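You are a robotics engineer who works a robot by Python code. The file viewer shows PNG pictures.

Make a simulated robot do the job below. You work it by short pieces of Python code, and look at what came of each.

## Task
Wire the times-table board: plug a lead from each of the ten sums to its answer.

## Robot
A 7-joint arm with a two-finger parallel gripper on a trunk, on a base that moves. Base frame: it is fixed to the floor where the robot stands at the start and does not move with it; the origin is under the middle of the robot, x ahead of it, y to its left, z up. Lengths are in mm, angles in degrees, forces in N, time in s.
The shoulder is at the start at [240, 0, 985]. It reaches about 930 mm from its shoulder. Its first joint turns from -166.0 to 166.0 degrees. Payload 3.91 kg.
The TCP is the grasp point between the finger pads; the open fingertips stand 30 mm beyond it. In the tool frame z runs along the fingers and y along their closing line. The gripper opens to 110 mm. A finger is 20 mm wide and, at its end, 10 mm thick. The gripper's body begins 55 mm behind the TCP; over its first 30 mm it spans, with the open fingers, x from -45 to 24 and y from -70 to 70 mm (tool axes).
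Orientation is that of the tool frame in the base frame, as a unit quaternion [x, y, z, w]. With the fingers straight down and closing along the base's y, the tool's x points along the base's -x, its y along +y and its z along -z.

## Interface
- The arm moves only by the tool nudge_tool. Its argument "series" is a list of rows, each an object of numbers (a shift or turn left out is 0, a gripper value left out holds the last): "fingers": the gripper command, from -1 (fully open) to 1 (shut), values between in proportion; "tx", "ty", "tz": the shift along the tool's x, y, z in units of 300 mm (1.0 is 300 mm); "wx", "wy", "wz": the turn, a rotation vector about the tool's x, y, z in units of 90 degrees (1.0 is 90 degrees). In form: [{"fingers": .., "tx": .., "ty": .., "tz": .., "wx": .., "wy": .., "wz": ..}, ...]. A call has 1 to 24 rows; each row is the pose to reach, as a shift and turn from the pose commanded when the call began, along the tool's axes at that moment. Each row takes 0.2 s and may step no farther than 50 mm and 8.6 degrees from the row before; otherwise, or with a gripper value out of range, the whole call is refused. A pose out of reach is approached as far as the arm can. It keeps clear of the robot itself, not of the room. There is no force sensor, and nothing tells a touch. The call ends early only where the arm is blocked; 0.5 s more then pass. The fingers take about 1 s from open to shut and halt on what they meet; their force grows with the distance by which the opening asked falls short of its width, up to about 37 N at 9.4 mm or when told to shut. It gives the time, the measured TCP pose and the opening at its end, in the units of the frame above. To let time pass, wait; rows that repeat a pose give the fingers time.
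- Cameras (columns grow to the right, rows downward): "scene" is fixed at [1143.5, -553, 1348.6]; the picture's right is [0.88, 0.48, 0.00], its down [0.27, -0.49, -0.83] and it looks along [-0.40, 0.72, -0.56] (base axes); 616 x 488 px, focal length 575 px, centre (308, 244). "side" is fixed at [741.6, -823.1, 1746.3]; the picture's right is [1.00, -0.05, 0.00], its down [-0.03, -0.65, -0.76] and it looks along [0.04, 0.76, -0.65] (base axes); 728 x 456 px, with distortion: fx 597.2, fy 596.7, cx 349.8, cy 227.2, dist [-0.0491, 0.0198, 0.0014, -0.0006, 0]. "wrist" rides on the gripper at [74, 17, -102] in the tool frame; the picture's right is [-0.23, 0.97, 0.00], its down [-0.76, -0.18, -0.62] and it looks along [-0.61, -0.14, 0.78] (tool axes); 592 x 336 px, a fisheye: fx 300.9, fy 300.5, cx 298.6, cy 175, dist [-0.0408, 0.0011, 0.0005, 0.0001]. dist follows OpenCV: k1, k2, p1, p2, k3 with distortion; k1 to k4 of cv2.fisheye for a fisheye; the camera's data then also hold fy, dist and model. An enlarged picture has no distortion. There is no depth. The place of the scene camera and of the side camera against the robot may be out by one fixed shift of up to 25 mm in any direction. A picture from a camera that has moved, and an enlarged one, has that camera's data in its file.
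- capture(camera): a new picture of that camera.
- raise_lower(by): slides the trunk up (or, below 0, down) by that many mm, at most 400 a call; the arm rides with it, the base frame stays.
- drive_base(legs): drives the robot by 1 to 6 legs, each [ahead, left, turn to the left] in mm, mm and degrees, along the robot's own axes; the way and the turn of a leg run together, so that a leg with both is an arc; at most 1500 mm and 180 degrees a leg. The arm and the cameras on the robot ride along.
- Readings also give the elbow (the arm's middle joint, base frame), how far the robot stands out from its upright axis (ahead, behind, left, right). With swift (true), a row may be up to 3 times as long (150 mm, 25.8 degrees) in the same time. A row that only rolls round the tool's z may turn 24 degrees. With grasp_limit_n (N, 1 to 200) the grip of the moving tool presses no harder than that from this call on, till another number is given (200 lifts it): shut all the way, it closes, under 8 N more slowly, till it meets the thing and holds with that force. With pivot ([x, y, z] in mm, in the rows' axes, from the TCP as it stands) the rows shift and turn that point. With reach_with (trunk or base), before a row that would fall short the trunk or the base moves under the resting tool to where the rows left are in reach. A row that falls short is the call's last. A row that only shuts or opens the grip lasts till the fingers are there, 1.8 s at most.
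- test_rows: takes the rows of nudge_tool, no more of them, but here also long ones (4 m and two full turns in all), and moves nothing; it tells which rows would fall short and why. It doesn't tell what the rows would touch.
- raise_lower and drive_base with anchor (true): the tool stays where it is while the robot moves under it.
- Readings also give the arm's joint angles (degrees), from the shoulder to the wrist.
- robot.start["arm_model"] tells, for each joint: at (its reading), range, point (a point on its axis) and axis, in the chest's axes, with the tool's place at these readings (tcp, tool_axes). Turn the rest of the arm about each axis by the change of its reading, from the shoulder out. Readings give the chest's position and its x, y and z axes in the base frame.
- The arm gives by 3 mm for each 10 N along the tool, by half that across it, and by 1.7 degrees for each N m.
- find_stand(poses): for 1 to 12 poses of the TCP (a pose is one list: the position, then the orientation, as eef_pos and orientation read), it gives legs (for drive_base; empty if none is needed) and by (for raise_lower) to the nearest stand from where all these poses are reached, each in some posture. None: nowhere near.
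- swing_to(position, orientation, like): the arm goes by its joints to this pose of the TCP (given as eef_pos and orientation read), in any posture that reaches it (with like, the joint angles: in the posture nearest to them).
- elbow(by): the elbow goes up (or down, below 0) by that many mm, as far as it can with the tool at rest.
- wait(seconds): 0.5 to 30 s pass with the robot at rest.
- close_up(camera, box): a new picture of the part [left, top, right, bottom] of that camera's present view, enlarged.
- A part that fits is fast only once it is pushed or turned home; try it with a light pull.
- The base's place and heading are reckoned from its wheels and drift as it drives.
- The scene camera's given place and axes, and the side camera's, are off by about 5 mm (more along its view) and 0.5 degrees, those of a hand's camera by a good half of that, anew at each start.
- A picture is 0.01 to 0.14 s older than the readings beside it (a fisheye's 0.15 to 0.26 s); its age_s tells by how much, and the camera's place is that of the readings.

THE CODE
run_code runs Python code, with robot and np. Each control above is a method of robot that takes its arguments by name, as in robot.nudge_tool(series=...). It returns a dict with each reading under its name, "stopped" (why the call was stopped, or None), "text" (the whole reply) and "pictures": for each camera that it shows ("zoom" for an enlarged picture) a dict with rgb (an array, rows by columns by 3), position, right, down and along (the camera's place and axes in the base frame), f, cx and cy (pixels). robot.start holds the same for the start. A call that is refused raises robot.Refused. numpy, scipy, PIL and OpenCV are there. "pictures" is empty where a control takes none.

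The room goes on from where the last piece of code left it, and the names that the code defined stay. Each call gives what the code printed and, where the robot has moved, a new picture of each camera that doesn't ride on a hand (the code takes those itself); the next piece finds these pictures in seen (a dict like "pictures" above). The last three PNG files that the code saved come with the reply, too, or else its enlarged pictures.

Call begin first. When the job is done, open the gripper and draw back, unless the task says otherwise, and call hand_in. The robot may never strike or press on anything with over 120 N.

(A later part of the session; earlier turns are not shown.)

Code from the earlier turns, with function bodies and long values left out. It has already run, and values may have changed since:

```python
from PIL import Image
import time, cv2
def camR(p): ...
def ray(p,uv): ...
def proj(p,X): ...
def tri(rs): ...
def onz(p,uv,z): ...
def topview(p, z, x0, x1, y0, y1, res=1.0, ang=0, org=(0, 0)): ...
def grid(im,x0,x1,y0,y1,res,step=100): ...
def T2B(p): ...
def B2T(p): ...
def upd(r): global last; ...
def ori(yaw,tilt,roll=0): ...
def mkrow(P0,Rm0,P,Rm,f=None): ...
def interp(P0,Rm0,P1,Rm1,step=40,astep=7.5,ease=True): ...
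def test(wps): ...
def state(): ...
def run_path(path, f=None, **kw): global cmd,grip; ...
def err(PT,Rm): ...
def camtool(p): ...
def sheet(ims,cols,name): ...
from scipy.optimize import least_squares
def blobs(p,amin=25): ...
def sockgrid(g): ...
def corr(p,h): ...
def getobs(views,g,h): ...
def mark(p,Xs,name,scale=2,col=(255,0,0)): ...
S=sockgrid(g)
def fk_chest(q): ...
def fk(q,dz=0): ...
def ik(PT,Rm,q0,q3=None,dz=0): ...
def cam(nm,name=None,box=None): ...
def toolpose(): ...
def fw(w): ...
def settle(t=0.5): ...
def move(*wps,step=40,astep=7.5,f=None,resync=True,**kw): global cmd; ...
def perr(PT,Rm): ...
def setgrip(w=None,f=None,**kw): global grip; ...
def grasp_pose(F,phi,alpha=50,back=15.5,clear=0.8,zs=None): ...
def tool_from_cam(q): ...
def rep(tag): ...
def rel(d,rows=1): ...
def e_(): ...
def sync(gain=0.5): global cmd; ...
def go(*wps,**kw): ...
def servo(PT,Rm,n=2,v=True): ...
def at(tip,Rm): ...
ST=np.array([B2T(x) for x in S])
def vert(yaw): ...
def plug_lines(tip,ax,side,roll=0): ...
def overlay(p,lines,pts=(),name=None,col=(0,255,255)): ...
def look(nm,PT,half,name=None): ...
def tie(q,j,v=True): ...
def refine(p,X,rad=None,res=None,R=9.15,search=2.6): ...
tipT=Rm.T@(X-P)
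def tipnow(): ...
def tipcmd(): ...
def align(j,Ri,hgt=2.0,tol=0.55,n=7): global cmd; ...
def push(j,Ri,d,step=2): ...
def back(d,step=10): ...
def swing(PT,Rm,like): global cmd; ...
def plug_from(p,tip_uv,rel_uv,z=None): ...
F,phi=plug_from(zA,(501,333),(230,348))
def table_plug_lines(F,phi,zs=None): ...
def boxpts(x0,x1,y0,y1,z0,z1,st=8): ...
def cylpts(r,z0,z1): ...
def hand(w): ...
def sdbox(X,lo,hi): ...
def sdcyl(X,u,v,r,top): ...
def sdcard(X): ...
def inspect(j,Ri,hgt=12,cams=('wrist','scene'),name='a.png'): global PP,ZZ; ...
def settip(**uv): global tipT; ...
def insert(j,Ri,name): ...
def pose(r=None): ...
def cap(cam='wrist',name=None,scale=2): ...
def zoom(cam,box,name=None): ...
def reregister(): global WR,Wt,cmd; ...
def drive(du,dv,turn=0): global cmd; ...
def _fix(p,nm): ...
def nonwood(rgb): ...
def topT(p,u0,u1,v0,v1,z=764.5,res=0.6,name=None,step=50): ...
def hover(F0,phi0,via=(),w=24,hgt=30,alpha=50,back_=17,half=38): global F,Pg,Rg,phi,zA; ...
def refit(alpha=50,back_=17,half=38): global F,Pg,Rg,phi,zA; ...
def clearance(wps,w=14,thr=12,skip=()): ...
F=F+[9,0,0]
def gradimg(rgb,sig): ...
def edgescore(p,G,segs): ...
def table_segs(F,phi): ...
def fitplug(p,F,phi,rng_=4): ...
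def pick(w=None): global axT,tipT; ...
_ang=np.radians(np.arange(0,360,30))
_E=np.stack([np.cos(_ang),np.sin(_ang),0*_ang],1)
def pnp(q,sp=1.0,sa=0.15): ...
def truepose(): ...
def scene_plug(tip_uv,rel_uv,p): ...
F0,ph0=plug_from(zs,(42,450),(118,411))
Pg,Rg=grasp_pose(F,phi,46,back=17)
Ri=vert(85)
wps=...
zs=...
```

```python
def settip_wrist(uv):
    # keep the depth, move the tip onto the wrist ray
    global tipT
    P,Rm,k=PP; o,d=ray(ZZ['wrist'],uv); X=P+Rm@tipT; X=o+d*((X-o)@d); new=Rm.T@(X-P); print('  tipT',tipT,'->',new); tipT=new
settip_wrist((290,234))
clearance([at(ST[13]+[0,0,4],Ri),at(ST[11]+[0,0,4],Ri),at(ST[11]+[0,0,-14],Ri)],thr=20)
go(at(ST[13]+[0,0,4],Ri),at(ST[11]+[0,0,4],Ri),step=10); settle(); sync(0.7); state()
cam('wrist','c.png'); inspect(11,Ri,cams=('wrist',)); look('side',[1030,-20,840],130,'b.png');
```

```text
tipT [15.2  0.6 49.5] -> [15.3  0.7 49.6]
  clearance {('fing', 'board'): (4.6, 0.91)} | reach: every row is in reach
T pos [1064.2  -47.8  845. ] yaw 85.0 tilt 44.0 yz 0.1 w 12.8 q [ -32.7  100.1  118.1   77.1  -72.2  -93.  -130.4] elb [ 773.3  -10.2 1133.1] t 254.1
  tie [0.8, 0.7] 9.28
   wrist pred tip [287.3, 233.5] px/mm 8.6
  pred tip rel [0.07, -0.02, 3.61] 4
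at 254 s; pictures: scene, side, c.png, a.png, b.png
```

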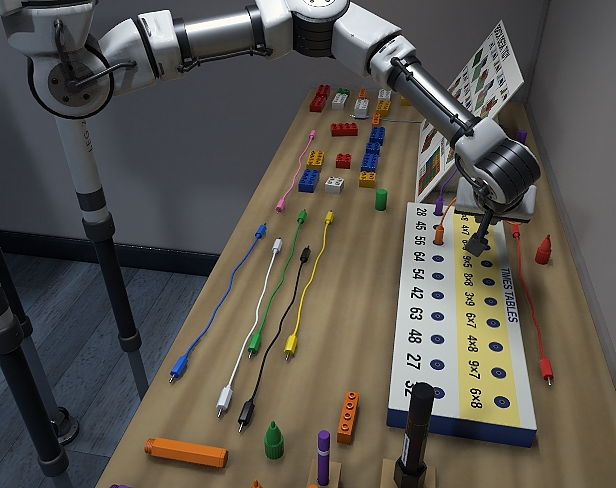

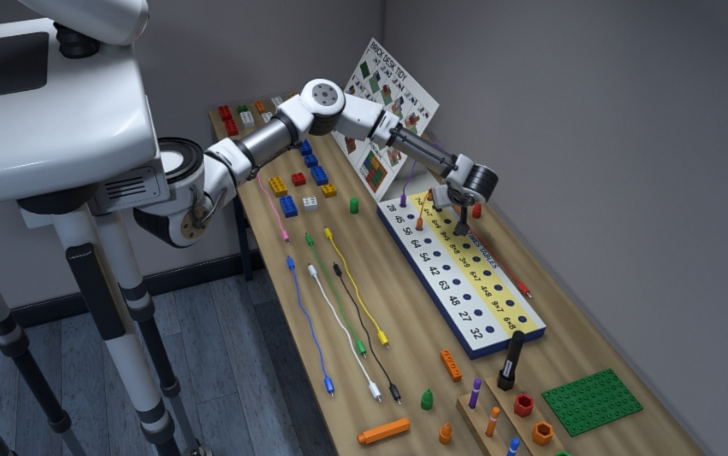

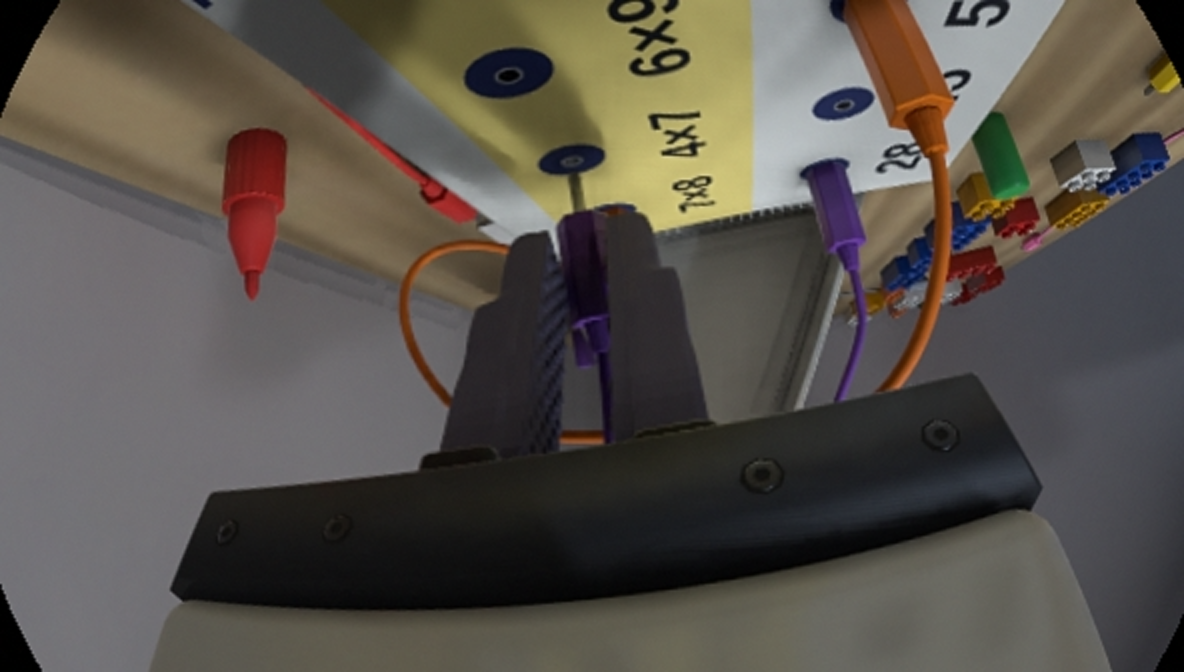

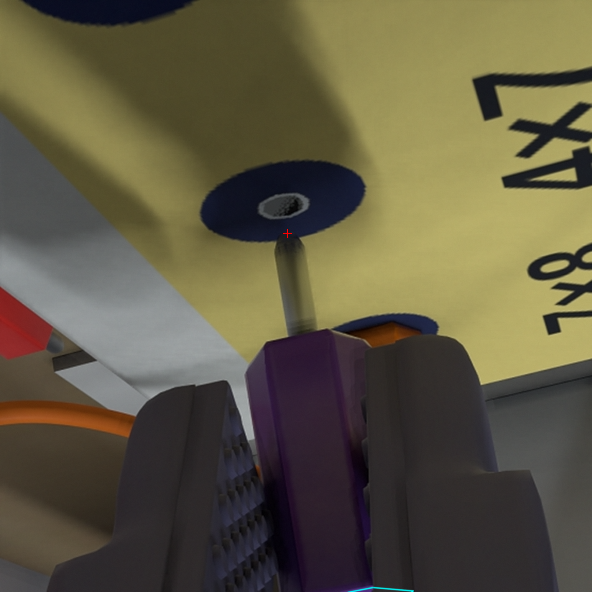

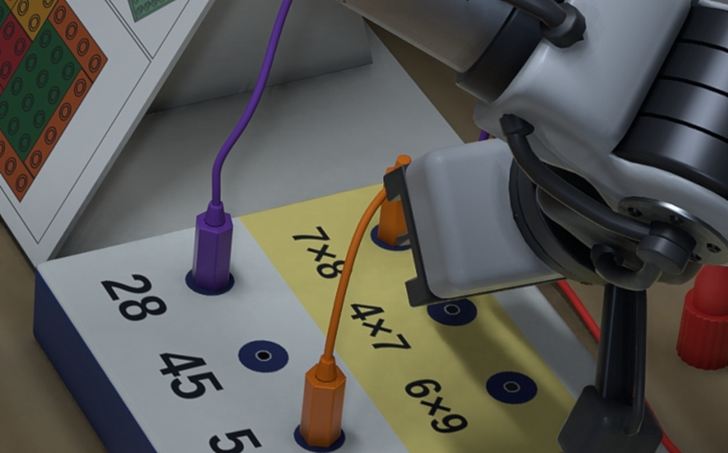

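```python
ok=insert(11,Ri,'purple'); print(ok)
zw=look('wrist',ST[11]+[0,0,15],28,'a.png')
def leave_sum(j):
    setgrip(24); back(35); P=B2T(cmd[0]); go((P+[0,-50,25],cmd[1]),step=15)
if ok:
    leave_sum(11)
    wps=[([1020,-190,950],ori(70,25)),([900,-200,960],ori(20,0))]
    if clearance(wps,w=24): go(*wps,step=30); settle(); state()
    zs=look('scene',[1030,-40,850],150,'b.png'); zs=look('side',[1030,-40,850],170,'c.png')
```

```text
align [0.0, -0.14, 0.11] 4
  push 3 tip [-0.38, -0.61, -1.92] lag 1.1 4 w 12.8
  push 7 tip [-0.29, -0.49, -5.83] lag 1.2 4 w 12.8
  push 12 tip [-0.24, -0.59, -8.26] lag 3.7 4 w 12.8
  push 16 tip [-0.26, -0.72, -11.92] lag 4.1 5 w 12.8
  push 18.5 tip [-0.25, -0.68, -13.52] lag 5.0 4 w 12.8
  push 20 tip [-0.24, -0.67, -13.5] lag 6.5 4 w 12.8
  push 15 tip [-0.23, -0.63, -13.47] lag 1.5 5 w 12.8
  push 11.704349032899994 tip [-0.27, -0.82, -13.38] lag -1.7 4 w 12.8
  pull moved 0.12
True
  clearance {} | reach: every row is in reach
T pos [ 897.6 -200.1  961.3] yaw 20.0 tilt -0.3 yz -0.4 w 23.7 q [ -55.2  100.8   85.1  113.7 -102.   -89.7  -79.7] elb [ 684.6   96.7 1158.8] t 273.1
at 273 s; pictures: scene, side, a.png, b.png, c.png
```

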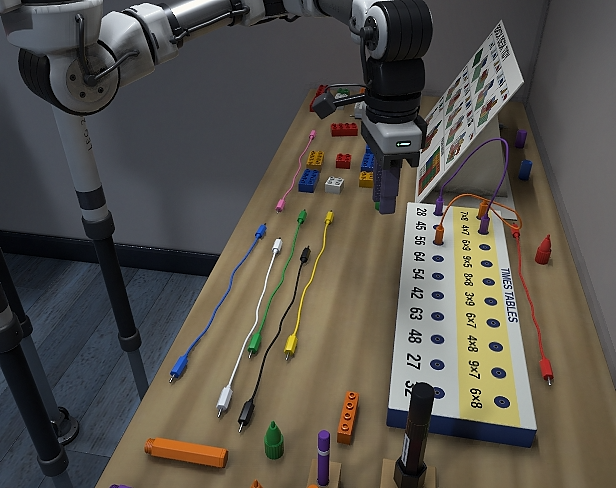

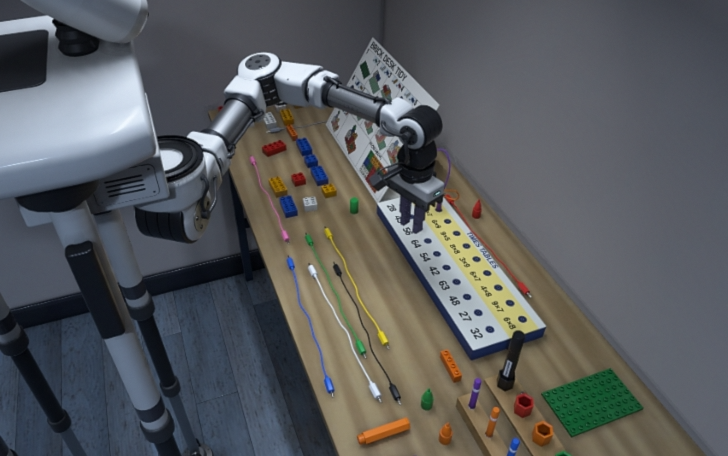

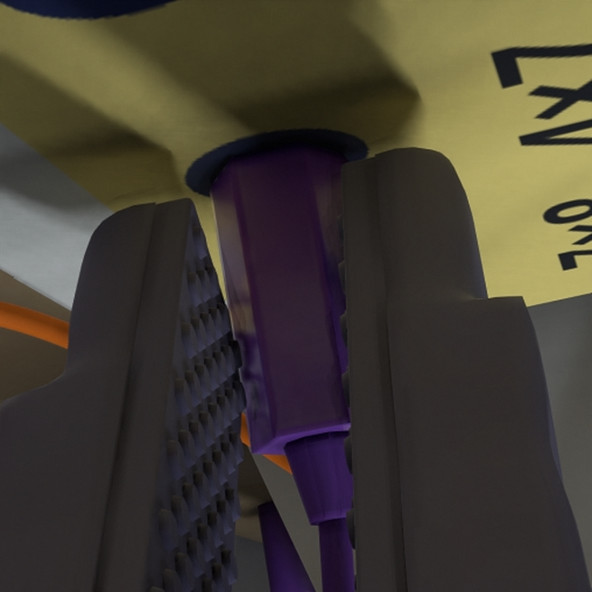

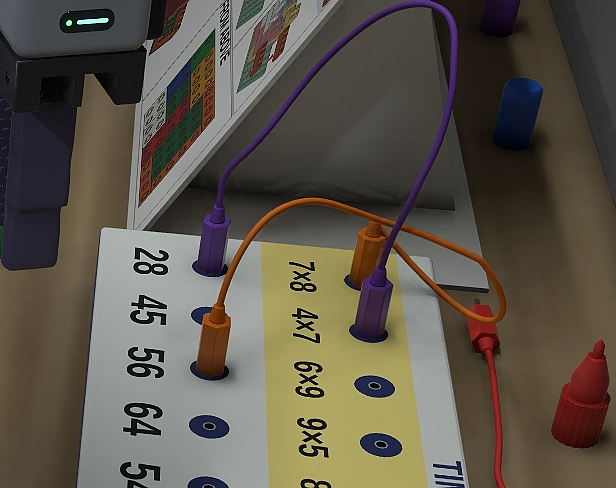

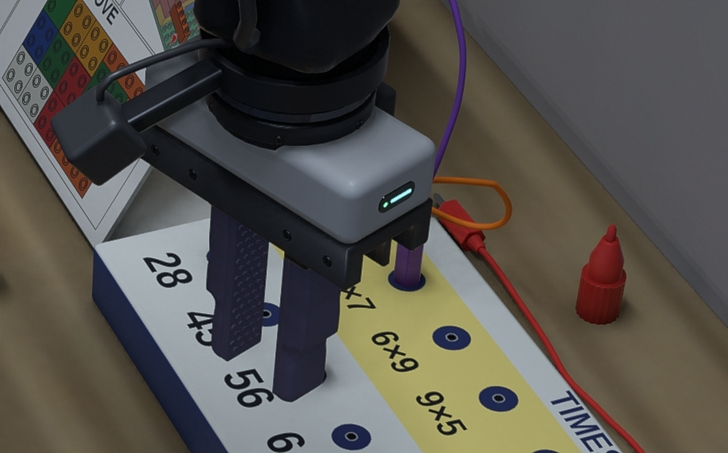

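```python
if hover([791,37],90,via=[([830,-80,950],ori(-40,-20))],w=28):
    pass
```

```text
clearance {('fing', 'table'): (1.3, 0.97)} | reach: every row is in reach
  servo [-0.34, 0.25, 0.19] [-0.09, 0.06, 0.38] 1
T pos [790.1   0.9 815.2] yaw -90.2 tilt -50.0 yz -0.1 w 27.7 q [ -58.3  104.7  123.4  130.7  -64.9 -103.3   15.5] elb [ 667.7  111.4 1160.3] t 278.7
  fit F [793.8  35.5] phi 90.0 score 0.82
  edge F [794.4  35.5] phi 90.0
at 279 s; pictures: scene, side, a.png
```

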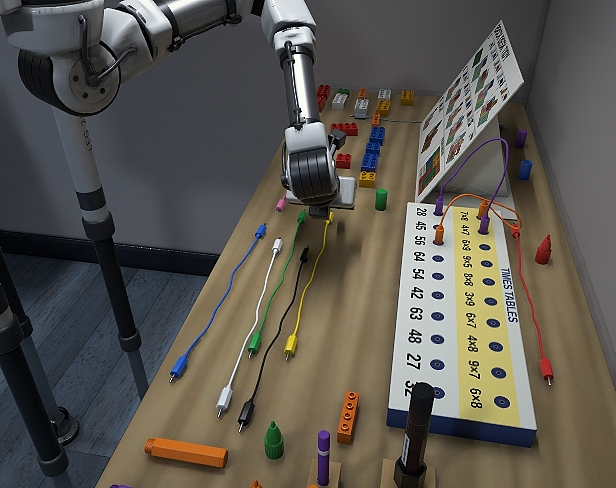

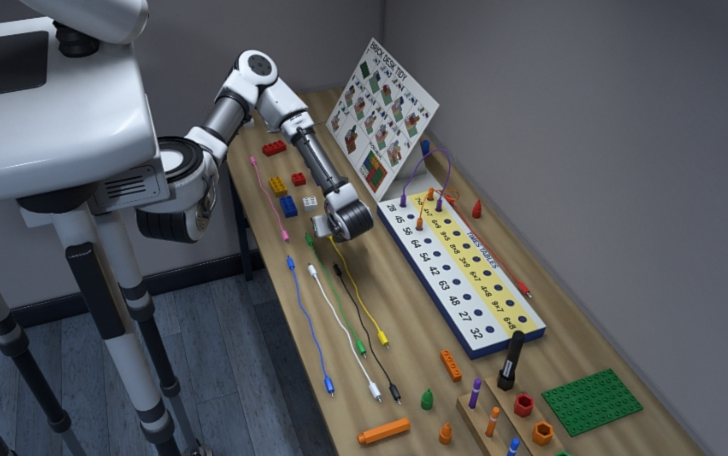

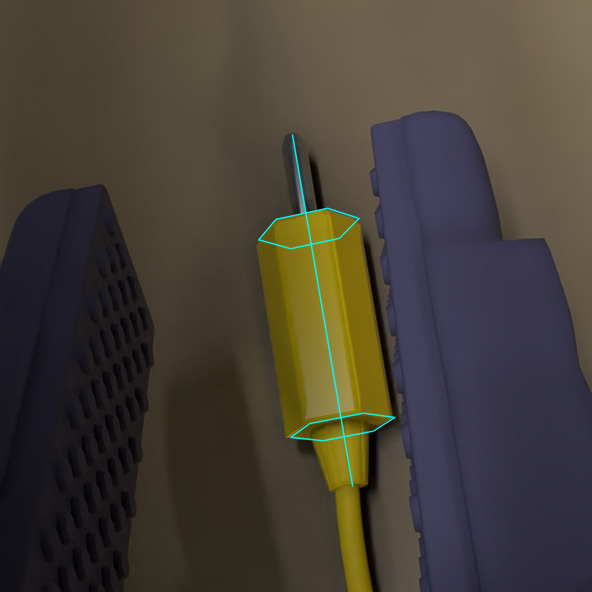

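```python
pick(25)
Ri=vert(15)
wps=[at(F+[0,14,25],Rg),at([805,20,850],ori(-80,-20)),at([850,-50,880],ori(-50,20)),at([910,-130,860],vert(-10)),at([965,-160,830],Ri),at(ST[4]+[0,0,12],Ri)]
Image.open('a.png').save('c.png')
if clearance(wps+[at(ST[4]+[0,0,-14],Ri)],thr=15,skip=('table',)):
    go(wps[0],step=10); go(*wps[1:],step=25,astep=6); servo(*at(ST[4]+[0,0,12],Ri),n=1); settle(); state(); inspect(4,Ri)
```

```text
picked w 12.9 pose err [-0.8 -3.2 -0. ] 0 shift 0.4 tipT [16.5  0.6 53. ] ax [0.644, -0.001, 0.765]
  clearance {('fing', 'board'): (8.2, 0.97)} | reach: every row is in reach
  servo [-2.02, -0.22, 2.61] [0.13, 0.21, -0.38] 14
T pos [ 969.7 -172.7  858.5] yaw 15.2 tilt 40.4 yz 0.0 w 12.9 q [-59.   80.   95.4 125.  -38.7 -85.9 -83. ] elb [ 667.4  110.5 1014.2] t 293.2
  tie [0.7, 0.7] 9.11
   wrist pred tip [289.8, 241.2] px/mm 8.5
  tie [-0.4, 0.4] 9.15
   scene pred tip [303.5, 307.8] px/mm 7.2
  pred tip rel [0.33, -0.79, 12.51] 14
at 293 s; pictures: scene, side, c.png, a.png, b.png
```

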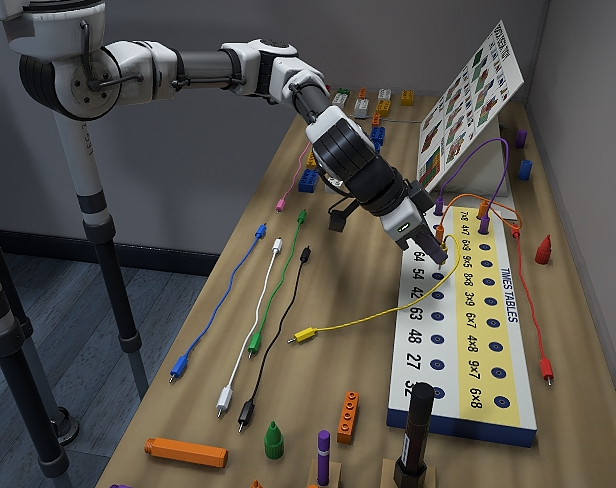

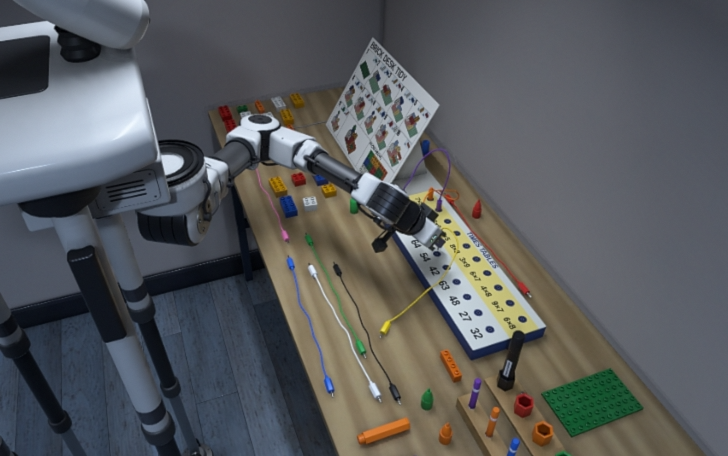

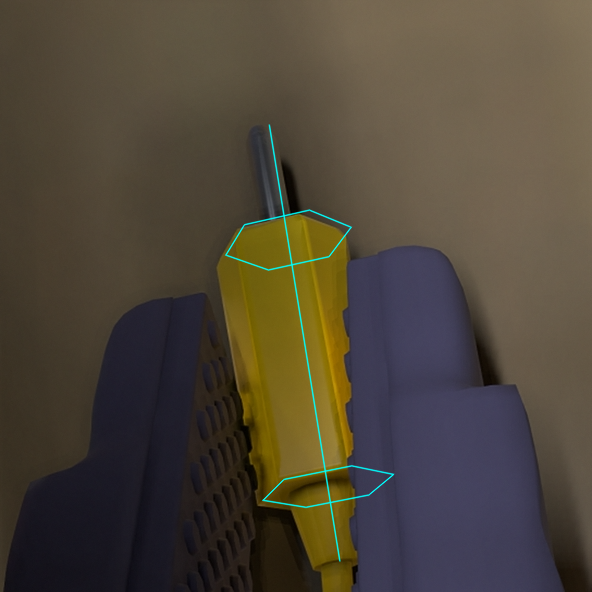

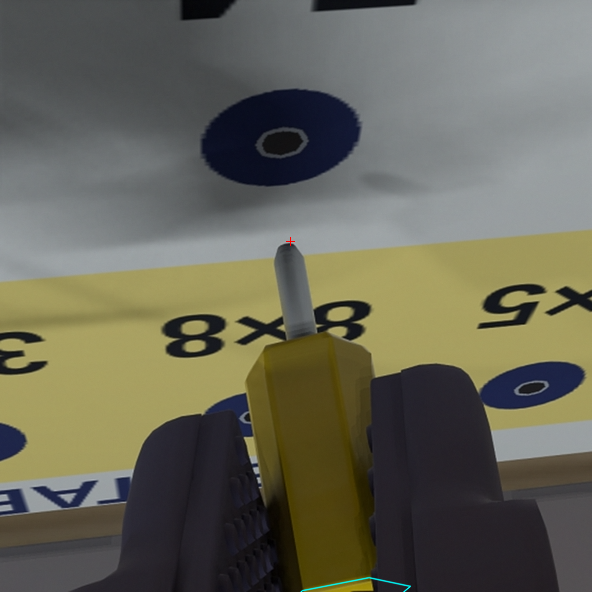

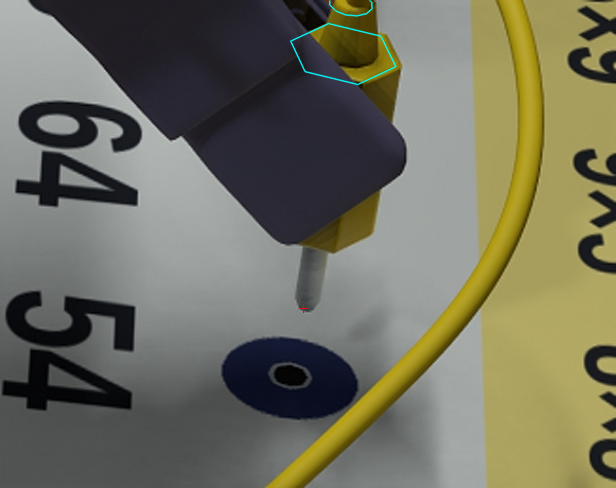

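```python
settip(wrist=(287,245),scene=(306,309))
def finish_ans(j,name):
    global zs
    ok=insert(j,Ri,name); print('seated',ok)
    look('wrist',ST[j]+[0,0,15],28,'a.png')
    if ok:
        setgrip(24); back(50); P=B2T(cmd[0]); go((P+[-40,0,45],cmd[1]),([830,P[1]+30,960],ori(10,10)),step=25); settle(); state()
        topT(cam('scene'),660,1130,-500,100,res=0.7,name='b.png')
    return ok
finish_ans(4,'yellow')
```

```text
tipT [16.5  0.6 53. ] -> [16.2  0.2 53.1] [0.06, 0.06]
  align [-0.42, -0.79, -0.41] 15
  align [0.49, 0.41, -0.38] 13
  align [0.45, 0.4, 0.6] 15
  align [-0.32, -0.79, 0.55] 15
  align [-0.3, -0.75, -0.52] 15
  align [-0.31, -0.75, -0.5] 15
  align [0.55, 0.44, -0.54] 15
not aligned
seated False
at 301 s; pictures: scene, side, a.png
```

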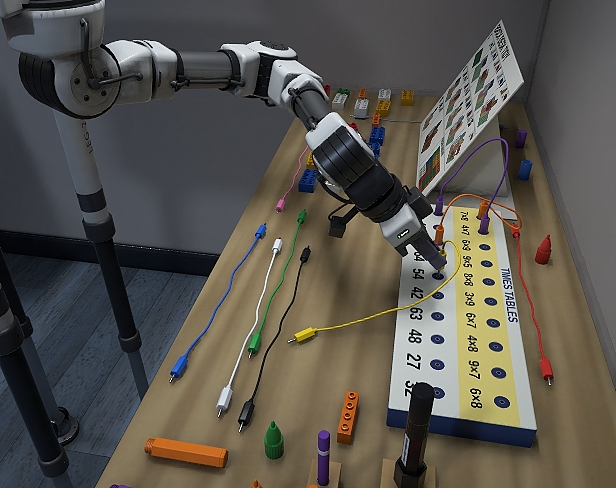

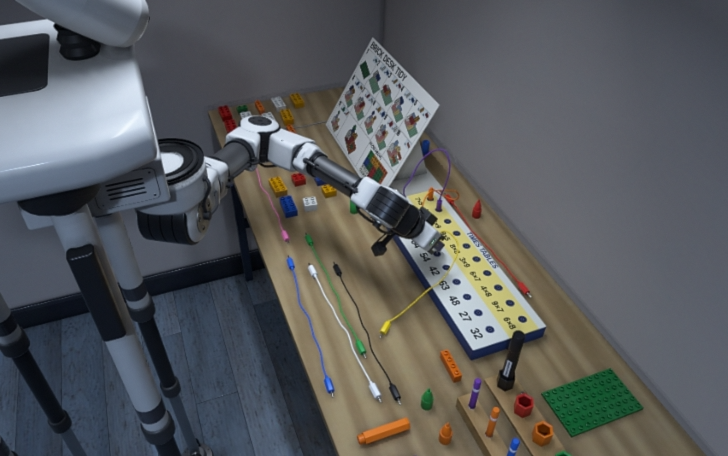

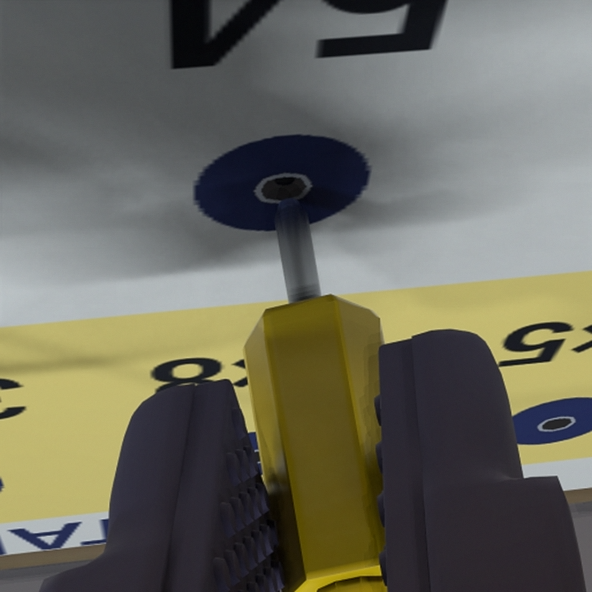

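```python
def align(j,Ri,hgt=2.0,n=9):
    global cmd
    tgt=ST[j]+[0,0,hgt]
    for i in range(n):
        go(at(tgt,Ri),step=5); settle(0.5)
        t,k=tipnow(); e=t-tgt; print('  align',e.round(2).tolist(),k)
        if k>=1 and np.hypot(e[0],e[1])<0.6+0.06*i and abs(e[2])<1.3: return True
        cmd=(cmd[0]+T2B(e)*(0.6 if i<2 else 0.4),cmd[1])
    return False
finish_ans(4,'yellow')
```

```text
align [0.56, 0.45, -0.54] 15
  align [-0.5, 0.26, 0.46] 15
  push 3 tip [0.05, 0.03, -2.74] lag 0.3 13 w 12.9
  push 7 tip [0.09, 0.03, -5.82] lag 1.2 15 w 12.9
  push 12 tip [0.08, -0.02, -8.56] lag 3.4 14 w 12.9
  push 16 tip [0.09, -0.03, -10.04] lag 6.0 14 w 12.9
  push 18.5 tip [0.14, -0.12, -13.92] lag 4.6 12 w 12.9
  push 20 tip [0.16, -0.12, -13.95] lag 6.1 12 w 12.8
  push 15 tip [0.08, -0.13, -13.95] lag 1.1 13 w 12.8
  push 12.148569173756027 tip [0.05, -0.17, -13.9] lag -1.8 12 w 12.8
  pull moved 0.05
seated True
T pos [ 827.6 -149.6  956.5] yaw 10.0 tilt 10.1 yz -0.2 w 24.0 q [-69.5  88.3  76.  133.7 -88.7 -98.3 -73.8] elb [ 613.7  153.6 1086.9] t 318.2
at 318 s; pictures: scene, side, a.png, b.png
```

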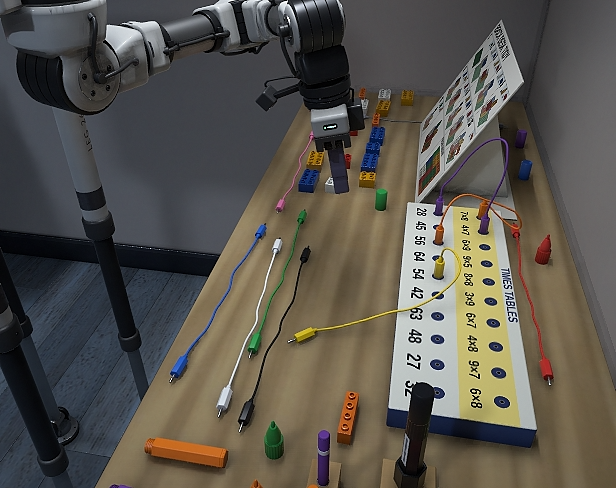

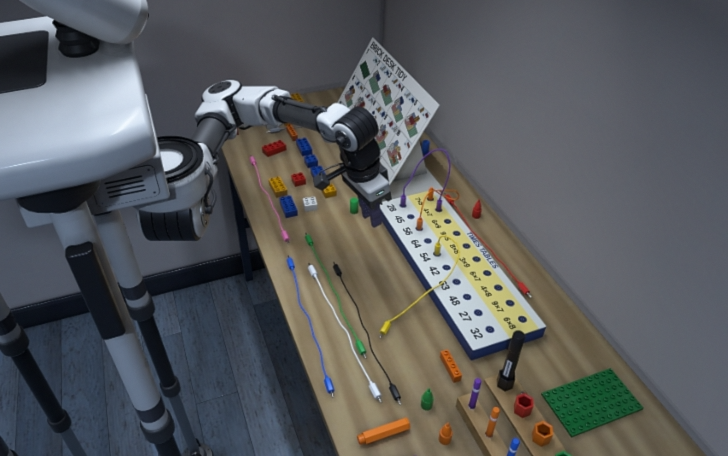

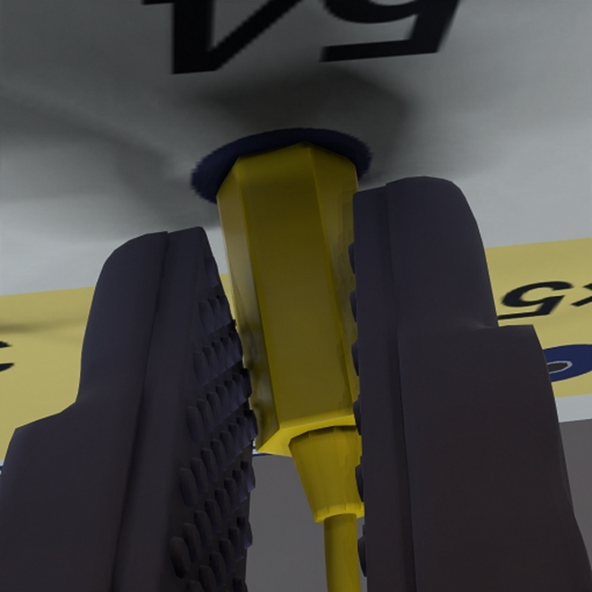

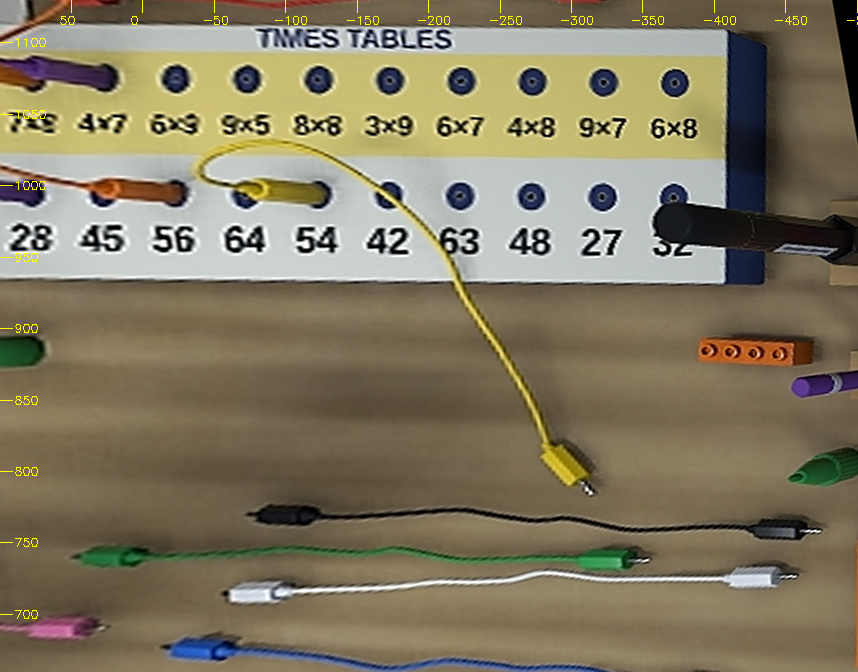

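```python
def tv(tip,rel,u1=1130,v1=100,res=0.7):
    a=np.array([u1-tip[1]*res,v1-tip[0]*res]); b=np.array([u1-rel[1]*res,v1-rel[0]*res]); d=a-b; L=np.linalg.norm(d); d/=L
    F=a-14*d; ph=np.degrees(np.arctan2(d[1],d[0])); print('  tv',F,round(ph,1),round(L,1)); return F,ph
F0,ph0=tv((592,492),(545,443))
hover(F0,ph0,via=[([820,-250,920],ori(35,-25))],w=28)
```

```text
tv [ 795.7 -304.7] -136.2 47.5
  clearance {('fing', 'table'): (1.3, 0.95)} | reach: every row is in reach
  servo [2.93, -1.24, -0.14] [-0.17, -0.19, -0.03] 0
T pos [ 820.2 -282.5  816.8] yaw 43.8 tilt -50.0 yz -0.3 w 27.8 q [ -55.4   67.8   93.3  104.  -117.4  -88.8  -93.7] elb [672.7  81.6 947.4] t 322.4
  fit F [ 793.3 -307.9] phi -137.6 score 0.91
  edge F [ 793.3 -308. ] phi -137.1
at 322 s; pictures: scene, side, a.png
```

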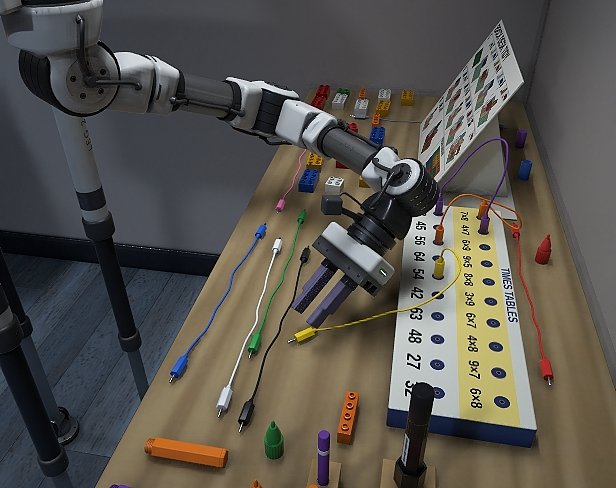

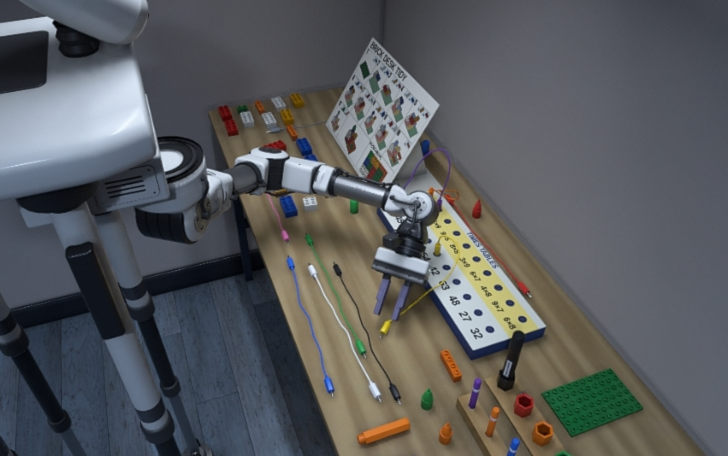

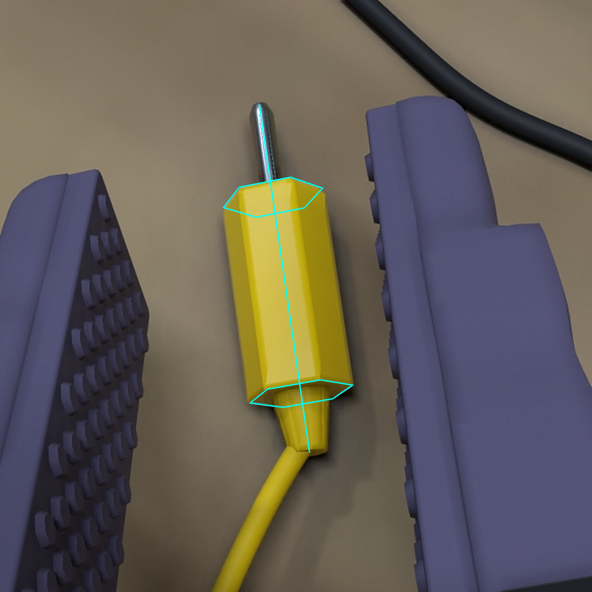

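```python
go((Pg+[0,0,20],Rg),step=8); settle(); sync(0.5)
pick(25); Image.open('a.png').save('c.png')
Rm_=vert(20)
wps=[at(F+[0,0,25],Rg),at([850,-300,840],ori(40,-20)),at([920,-300,850],ori(30,20)),at(ST[7]+[0,0,18],Rm_)]
if clearance(wps,thr=15,skip=('table',)):
    go(wps[0],step=10); go(*wps[1:],step=25,astep=6); settle(); sync(0.8); state(); inspect(7,Rm_)
```

```text
picked w 12.8 pose err [-1.9  0.2 -0. ] 0 shift -0.2 tipT [12.8  0.7 49.4] ax [0.636, 0.0, 0.771]
  clearance {} | reach: every row is in reach
T pos [ 966.4 -315.6  859.1] yaw 19.8 tilt 39.4 yz -0.0 w 12.8 q [ -30.7   99.   106.8  116.6  -52.6  -84.3 -113.4] elb [ 779.5  -19.4 1135.1] t 333.8
  tie [1.1, 0.9] 9.1
   wrist pred tip [292.0, 236.3] px/mm 8.7
  tie [-0.3, -0.4] 9.13
   scene pred tip [303.7, 304.2] px/mm 7.2
  pred tip rel [-2.58, -1.58, 16.96] 12
at 334 s; pictures: scene, side, c.png, a.png, b.png
```

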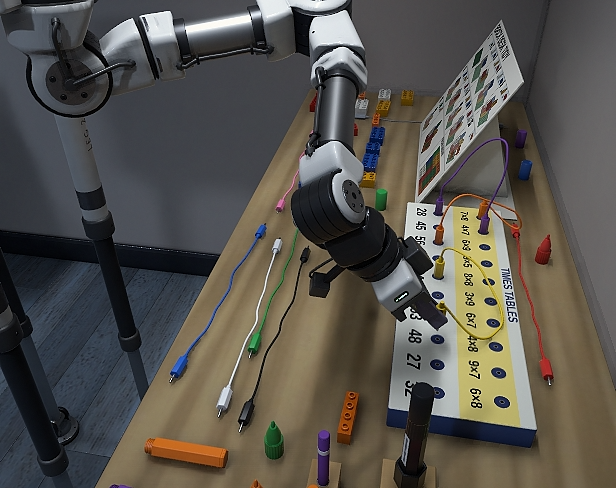

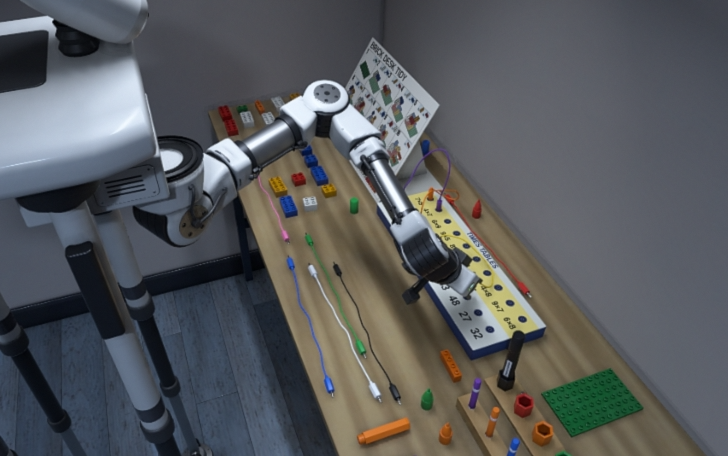

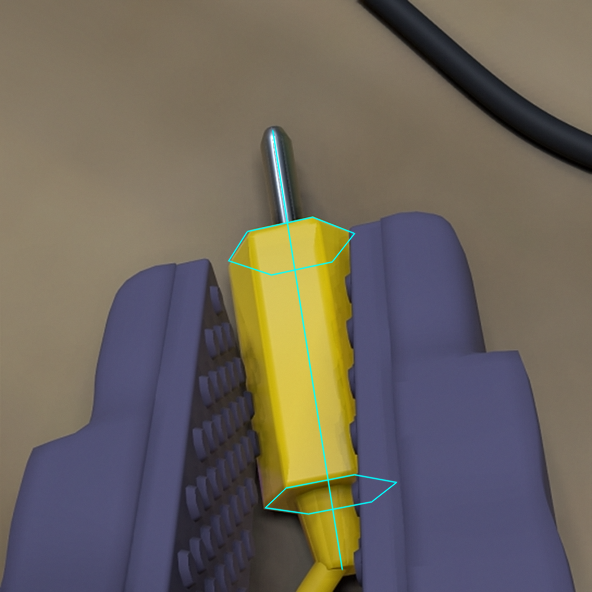

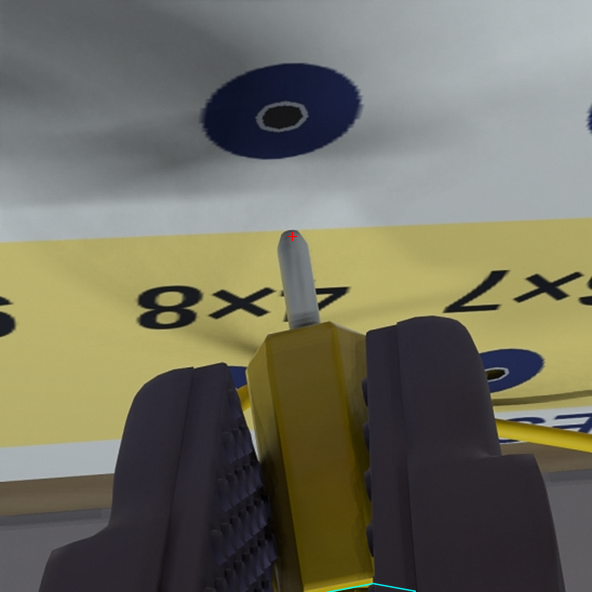

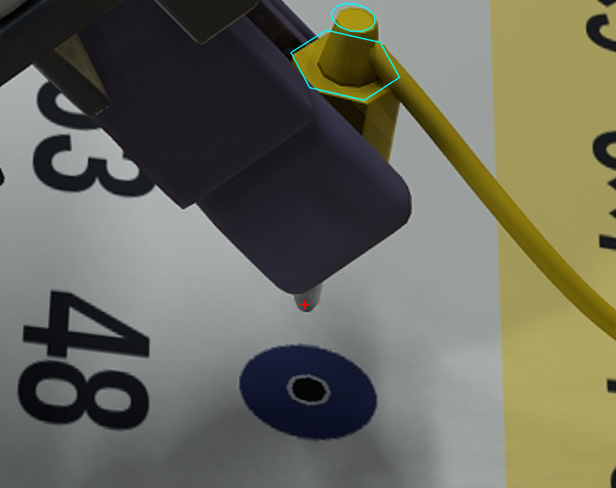

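```python
settip(wrist=(292,232),scene=(306,309))
wps=[at([1040,-345,830],vert(25)),at([1120,-325,825],vert(35)),at([1140,-260,820],vert(55)),at([1130,-200,812],vert(80))]
if clearance(wps,thr=25):
    go(*wps,step=20,astep=6); settle(); state()
    look('scene',[1060,-200,830],190,'a.png'); cam('wrist','b.png')
```

```text
tipT [12.8  0.6 49.4] -> [13.   0.6 50.3] [0.07, 0.07]
  clearance {} | reach: every row is in reach
T pos [1128.3 -220.3  858.8] yaw 79.9 tilt 39.7 yz 0.1 w 12.8 q [ -10.5   89.4  103.6   51.3  -64.2 -100.1 -121. ] elb [ 814.1 -142.7 1080.6] t 338.3
at 338 s; pictures: scene, side, a.png, b.png
```

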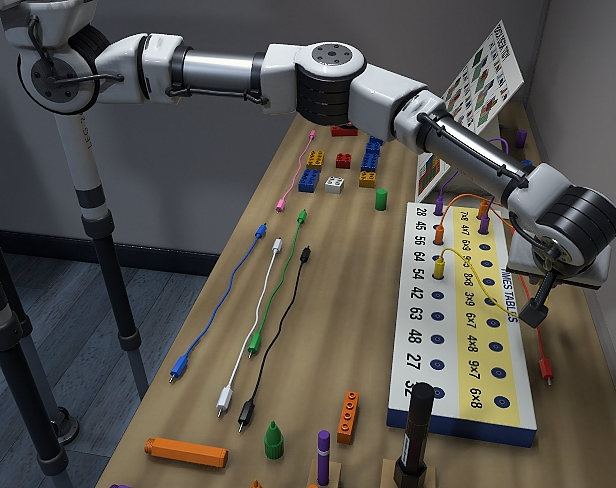

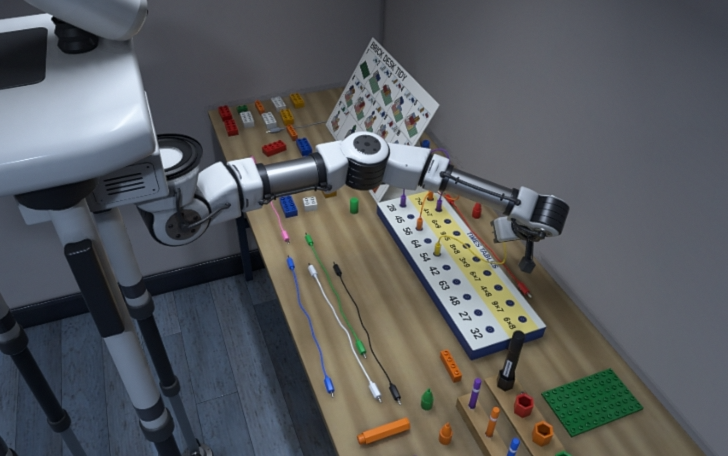

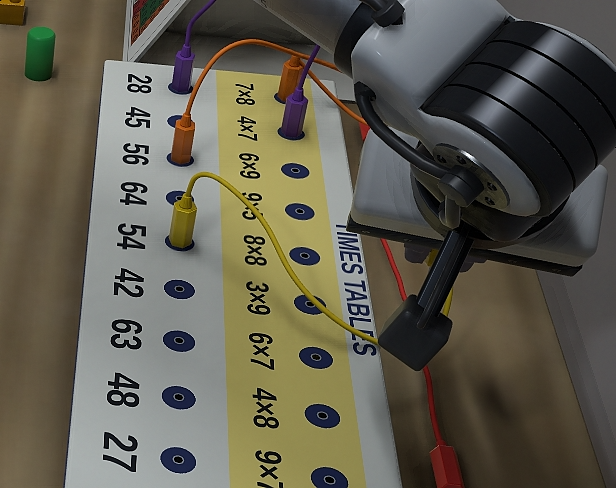

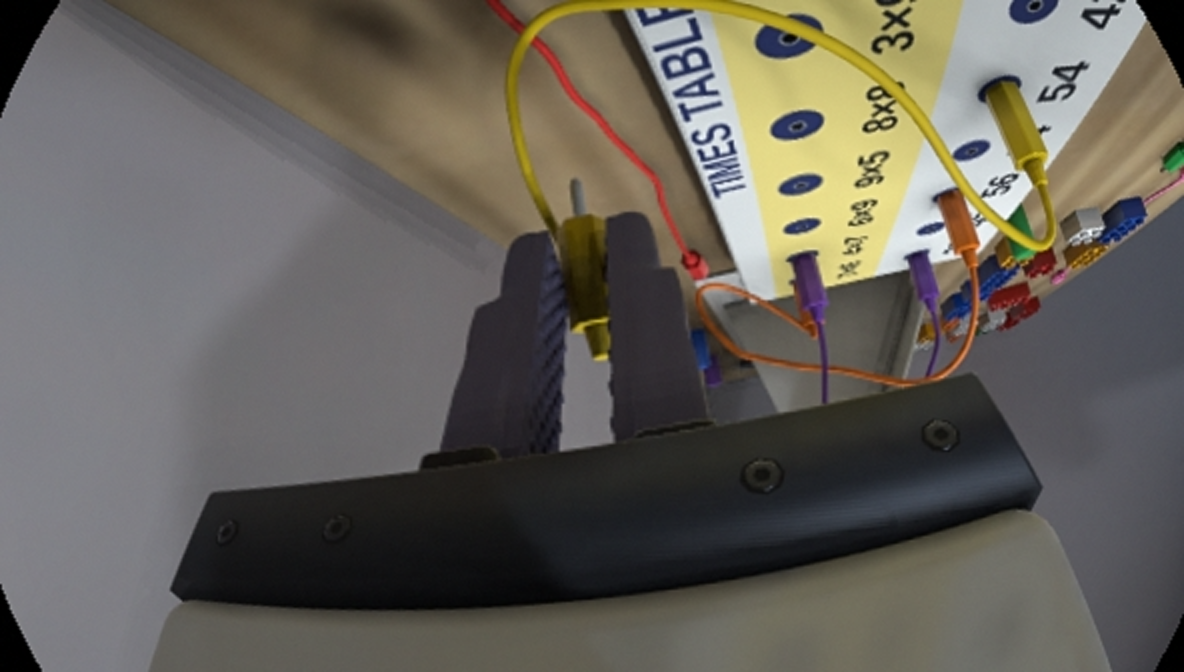

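```python
Ri=vert(80)
wps=[at([1105,-120,812],Ri),at(ST[12]+[0,-8,10],Ri),at(ST[12]+[0,0,5],Ri)]
if clearance(wps+[at(ST[12]+[0,0,-14],Ri)],thr=25):
    go(*wps,step=15,astep=6); settle(); sync(0.7); state()
    cam('wrist','b.png'); inspect(12,Ri,cams=('wrist',))
```

```text
clearance {('fing', 'board'): (4.0, 0.92)} | reach: every row is in reach
T pos [1063.3  -90.   850.1] yaw 80.4 tilt 39.6 yz -0.0 w 12.8 q [ -35.2   91.3  104.5   80.4  -61.9 -100.  -126.7] elb [ 770.5    4.8 1093.4] t 341.3
  tie [0.7, 1.3] 9.25
   wrist pred tip [288.2, 237.0] px/mm 8.7
  pred tip rel [-0.7, 3.29, 7.83] 5
at 341 s; pictures: scene, side, b.png, a.png
```

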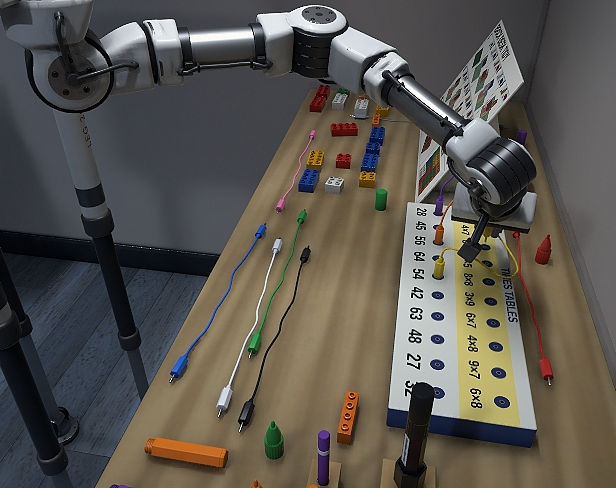

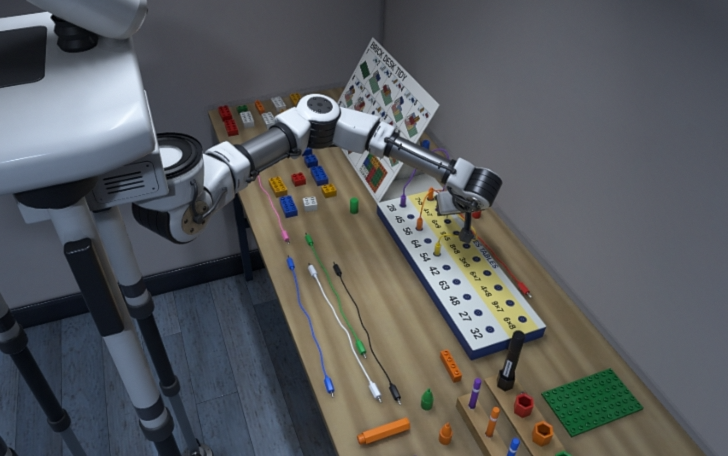

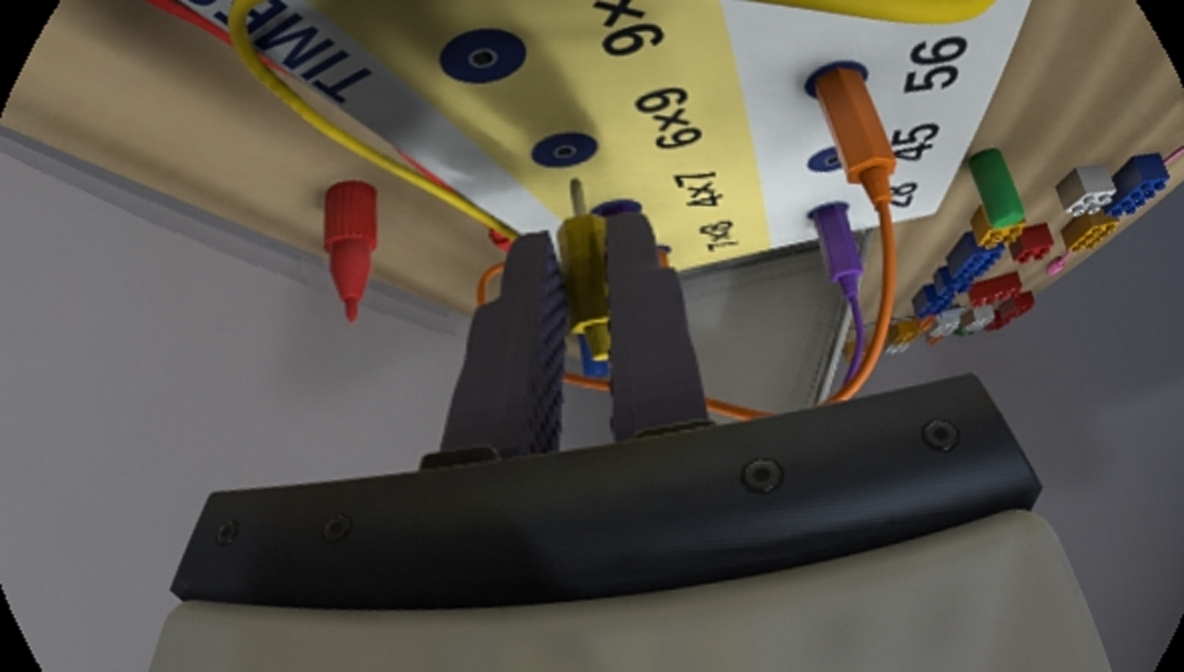

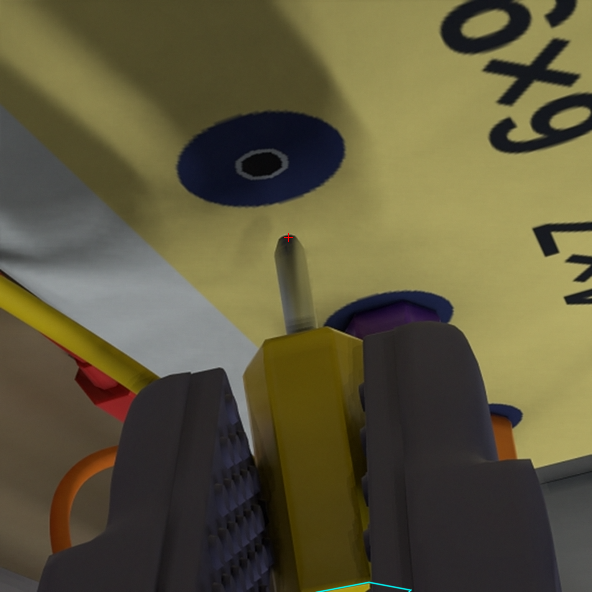

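```python
def finish_sum(j,name,yaw_out=60):
    ok=insert(j,Ri,name); print('seated',ok)
    look('wrist',ST[j]+[0,0,15],28,'a.png')
    if ok:
        setgrip(24); back(35); P=B2T(cmd[0])
        wps=[(P+[0,-35,40],cmd[1]),(P+[0,-60,120],cmd[1]),([980,P[1]-70,1020],ori(yaw_out,20)),([860,P[1]-50,1000],ori(15,5))]
        if clearance(wps,w=24,thr=20,skip=('plug%d'%j,)): go(*wps,step=30); settle(); sync(0.8); state()
        look('scene',[1030,ST[j,1],850],180,'b.png')
    return ok
finish_sum(12,'yellow')
```

```text
align [0.37, 0.15, -0.4] 4
  push 3 tip [0.1, 0.55, -3.11] lag -0.1 3 w 12.8
  push 7 tip [-0.01, 0.23, -6.27] lag 0.7 5 w 12.8
  push 12 tip [-0.08, 0.3, -9.4] lag 2.6 3 w 12.8
  push 16 tip [0.03, 0.39, -13.86] lag 2.1 4 w 12.8
  push 18.5 tip [0.03, 0.4, -14.05] lag 4.5 4 w 12.8
  push 20 tip [0.02, 0.44, -14.09] lag 5.9 4 w 12.8
  push 15 tip [0.05, 0.36, -14.06] lag 0.9 4 w 12.8
  push 12.290194709387901 tip [0.07, 0.18, -14.25] lag -2.0 3 w 12.8
  pull moved -0.15
seated True
  clearance {} | reach: every row is in reach
T pos [ 858.7 -162.6 1001.3] yaw 15.0 tilt 4.7 yz 0.2 w 23.6 q [-64.2  99.9  78.5 123.3 -99.9 -93.1 -75.9] elb [ 640.5  131.3 1173.1] t 359.9
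at 360 s; pictures: scene, side, a.png, b.png
```

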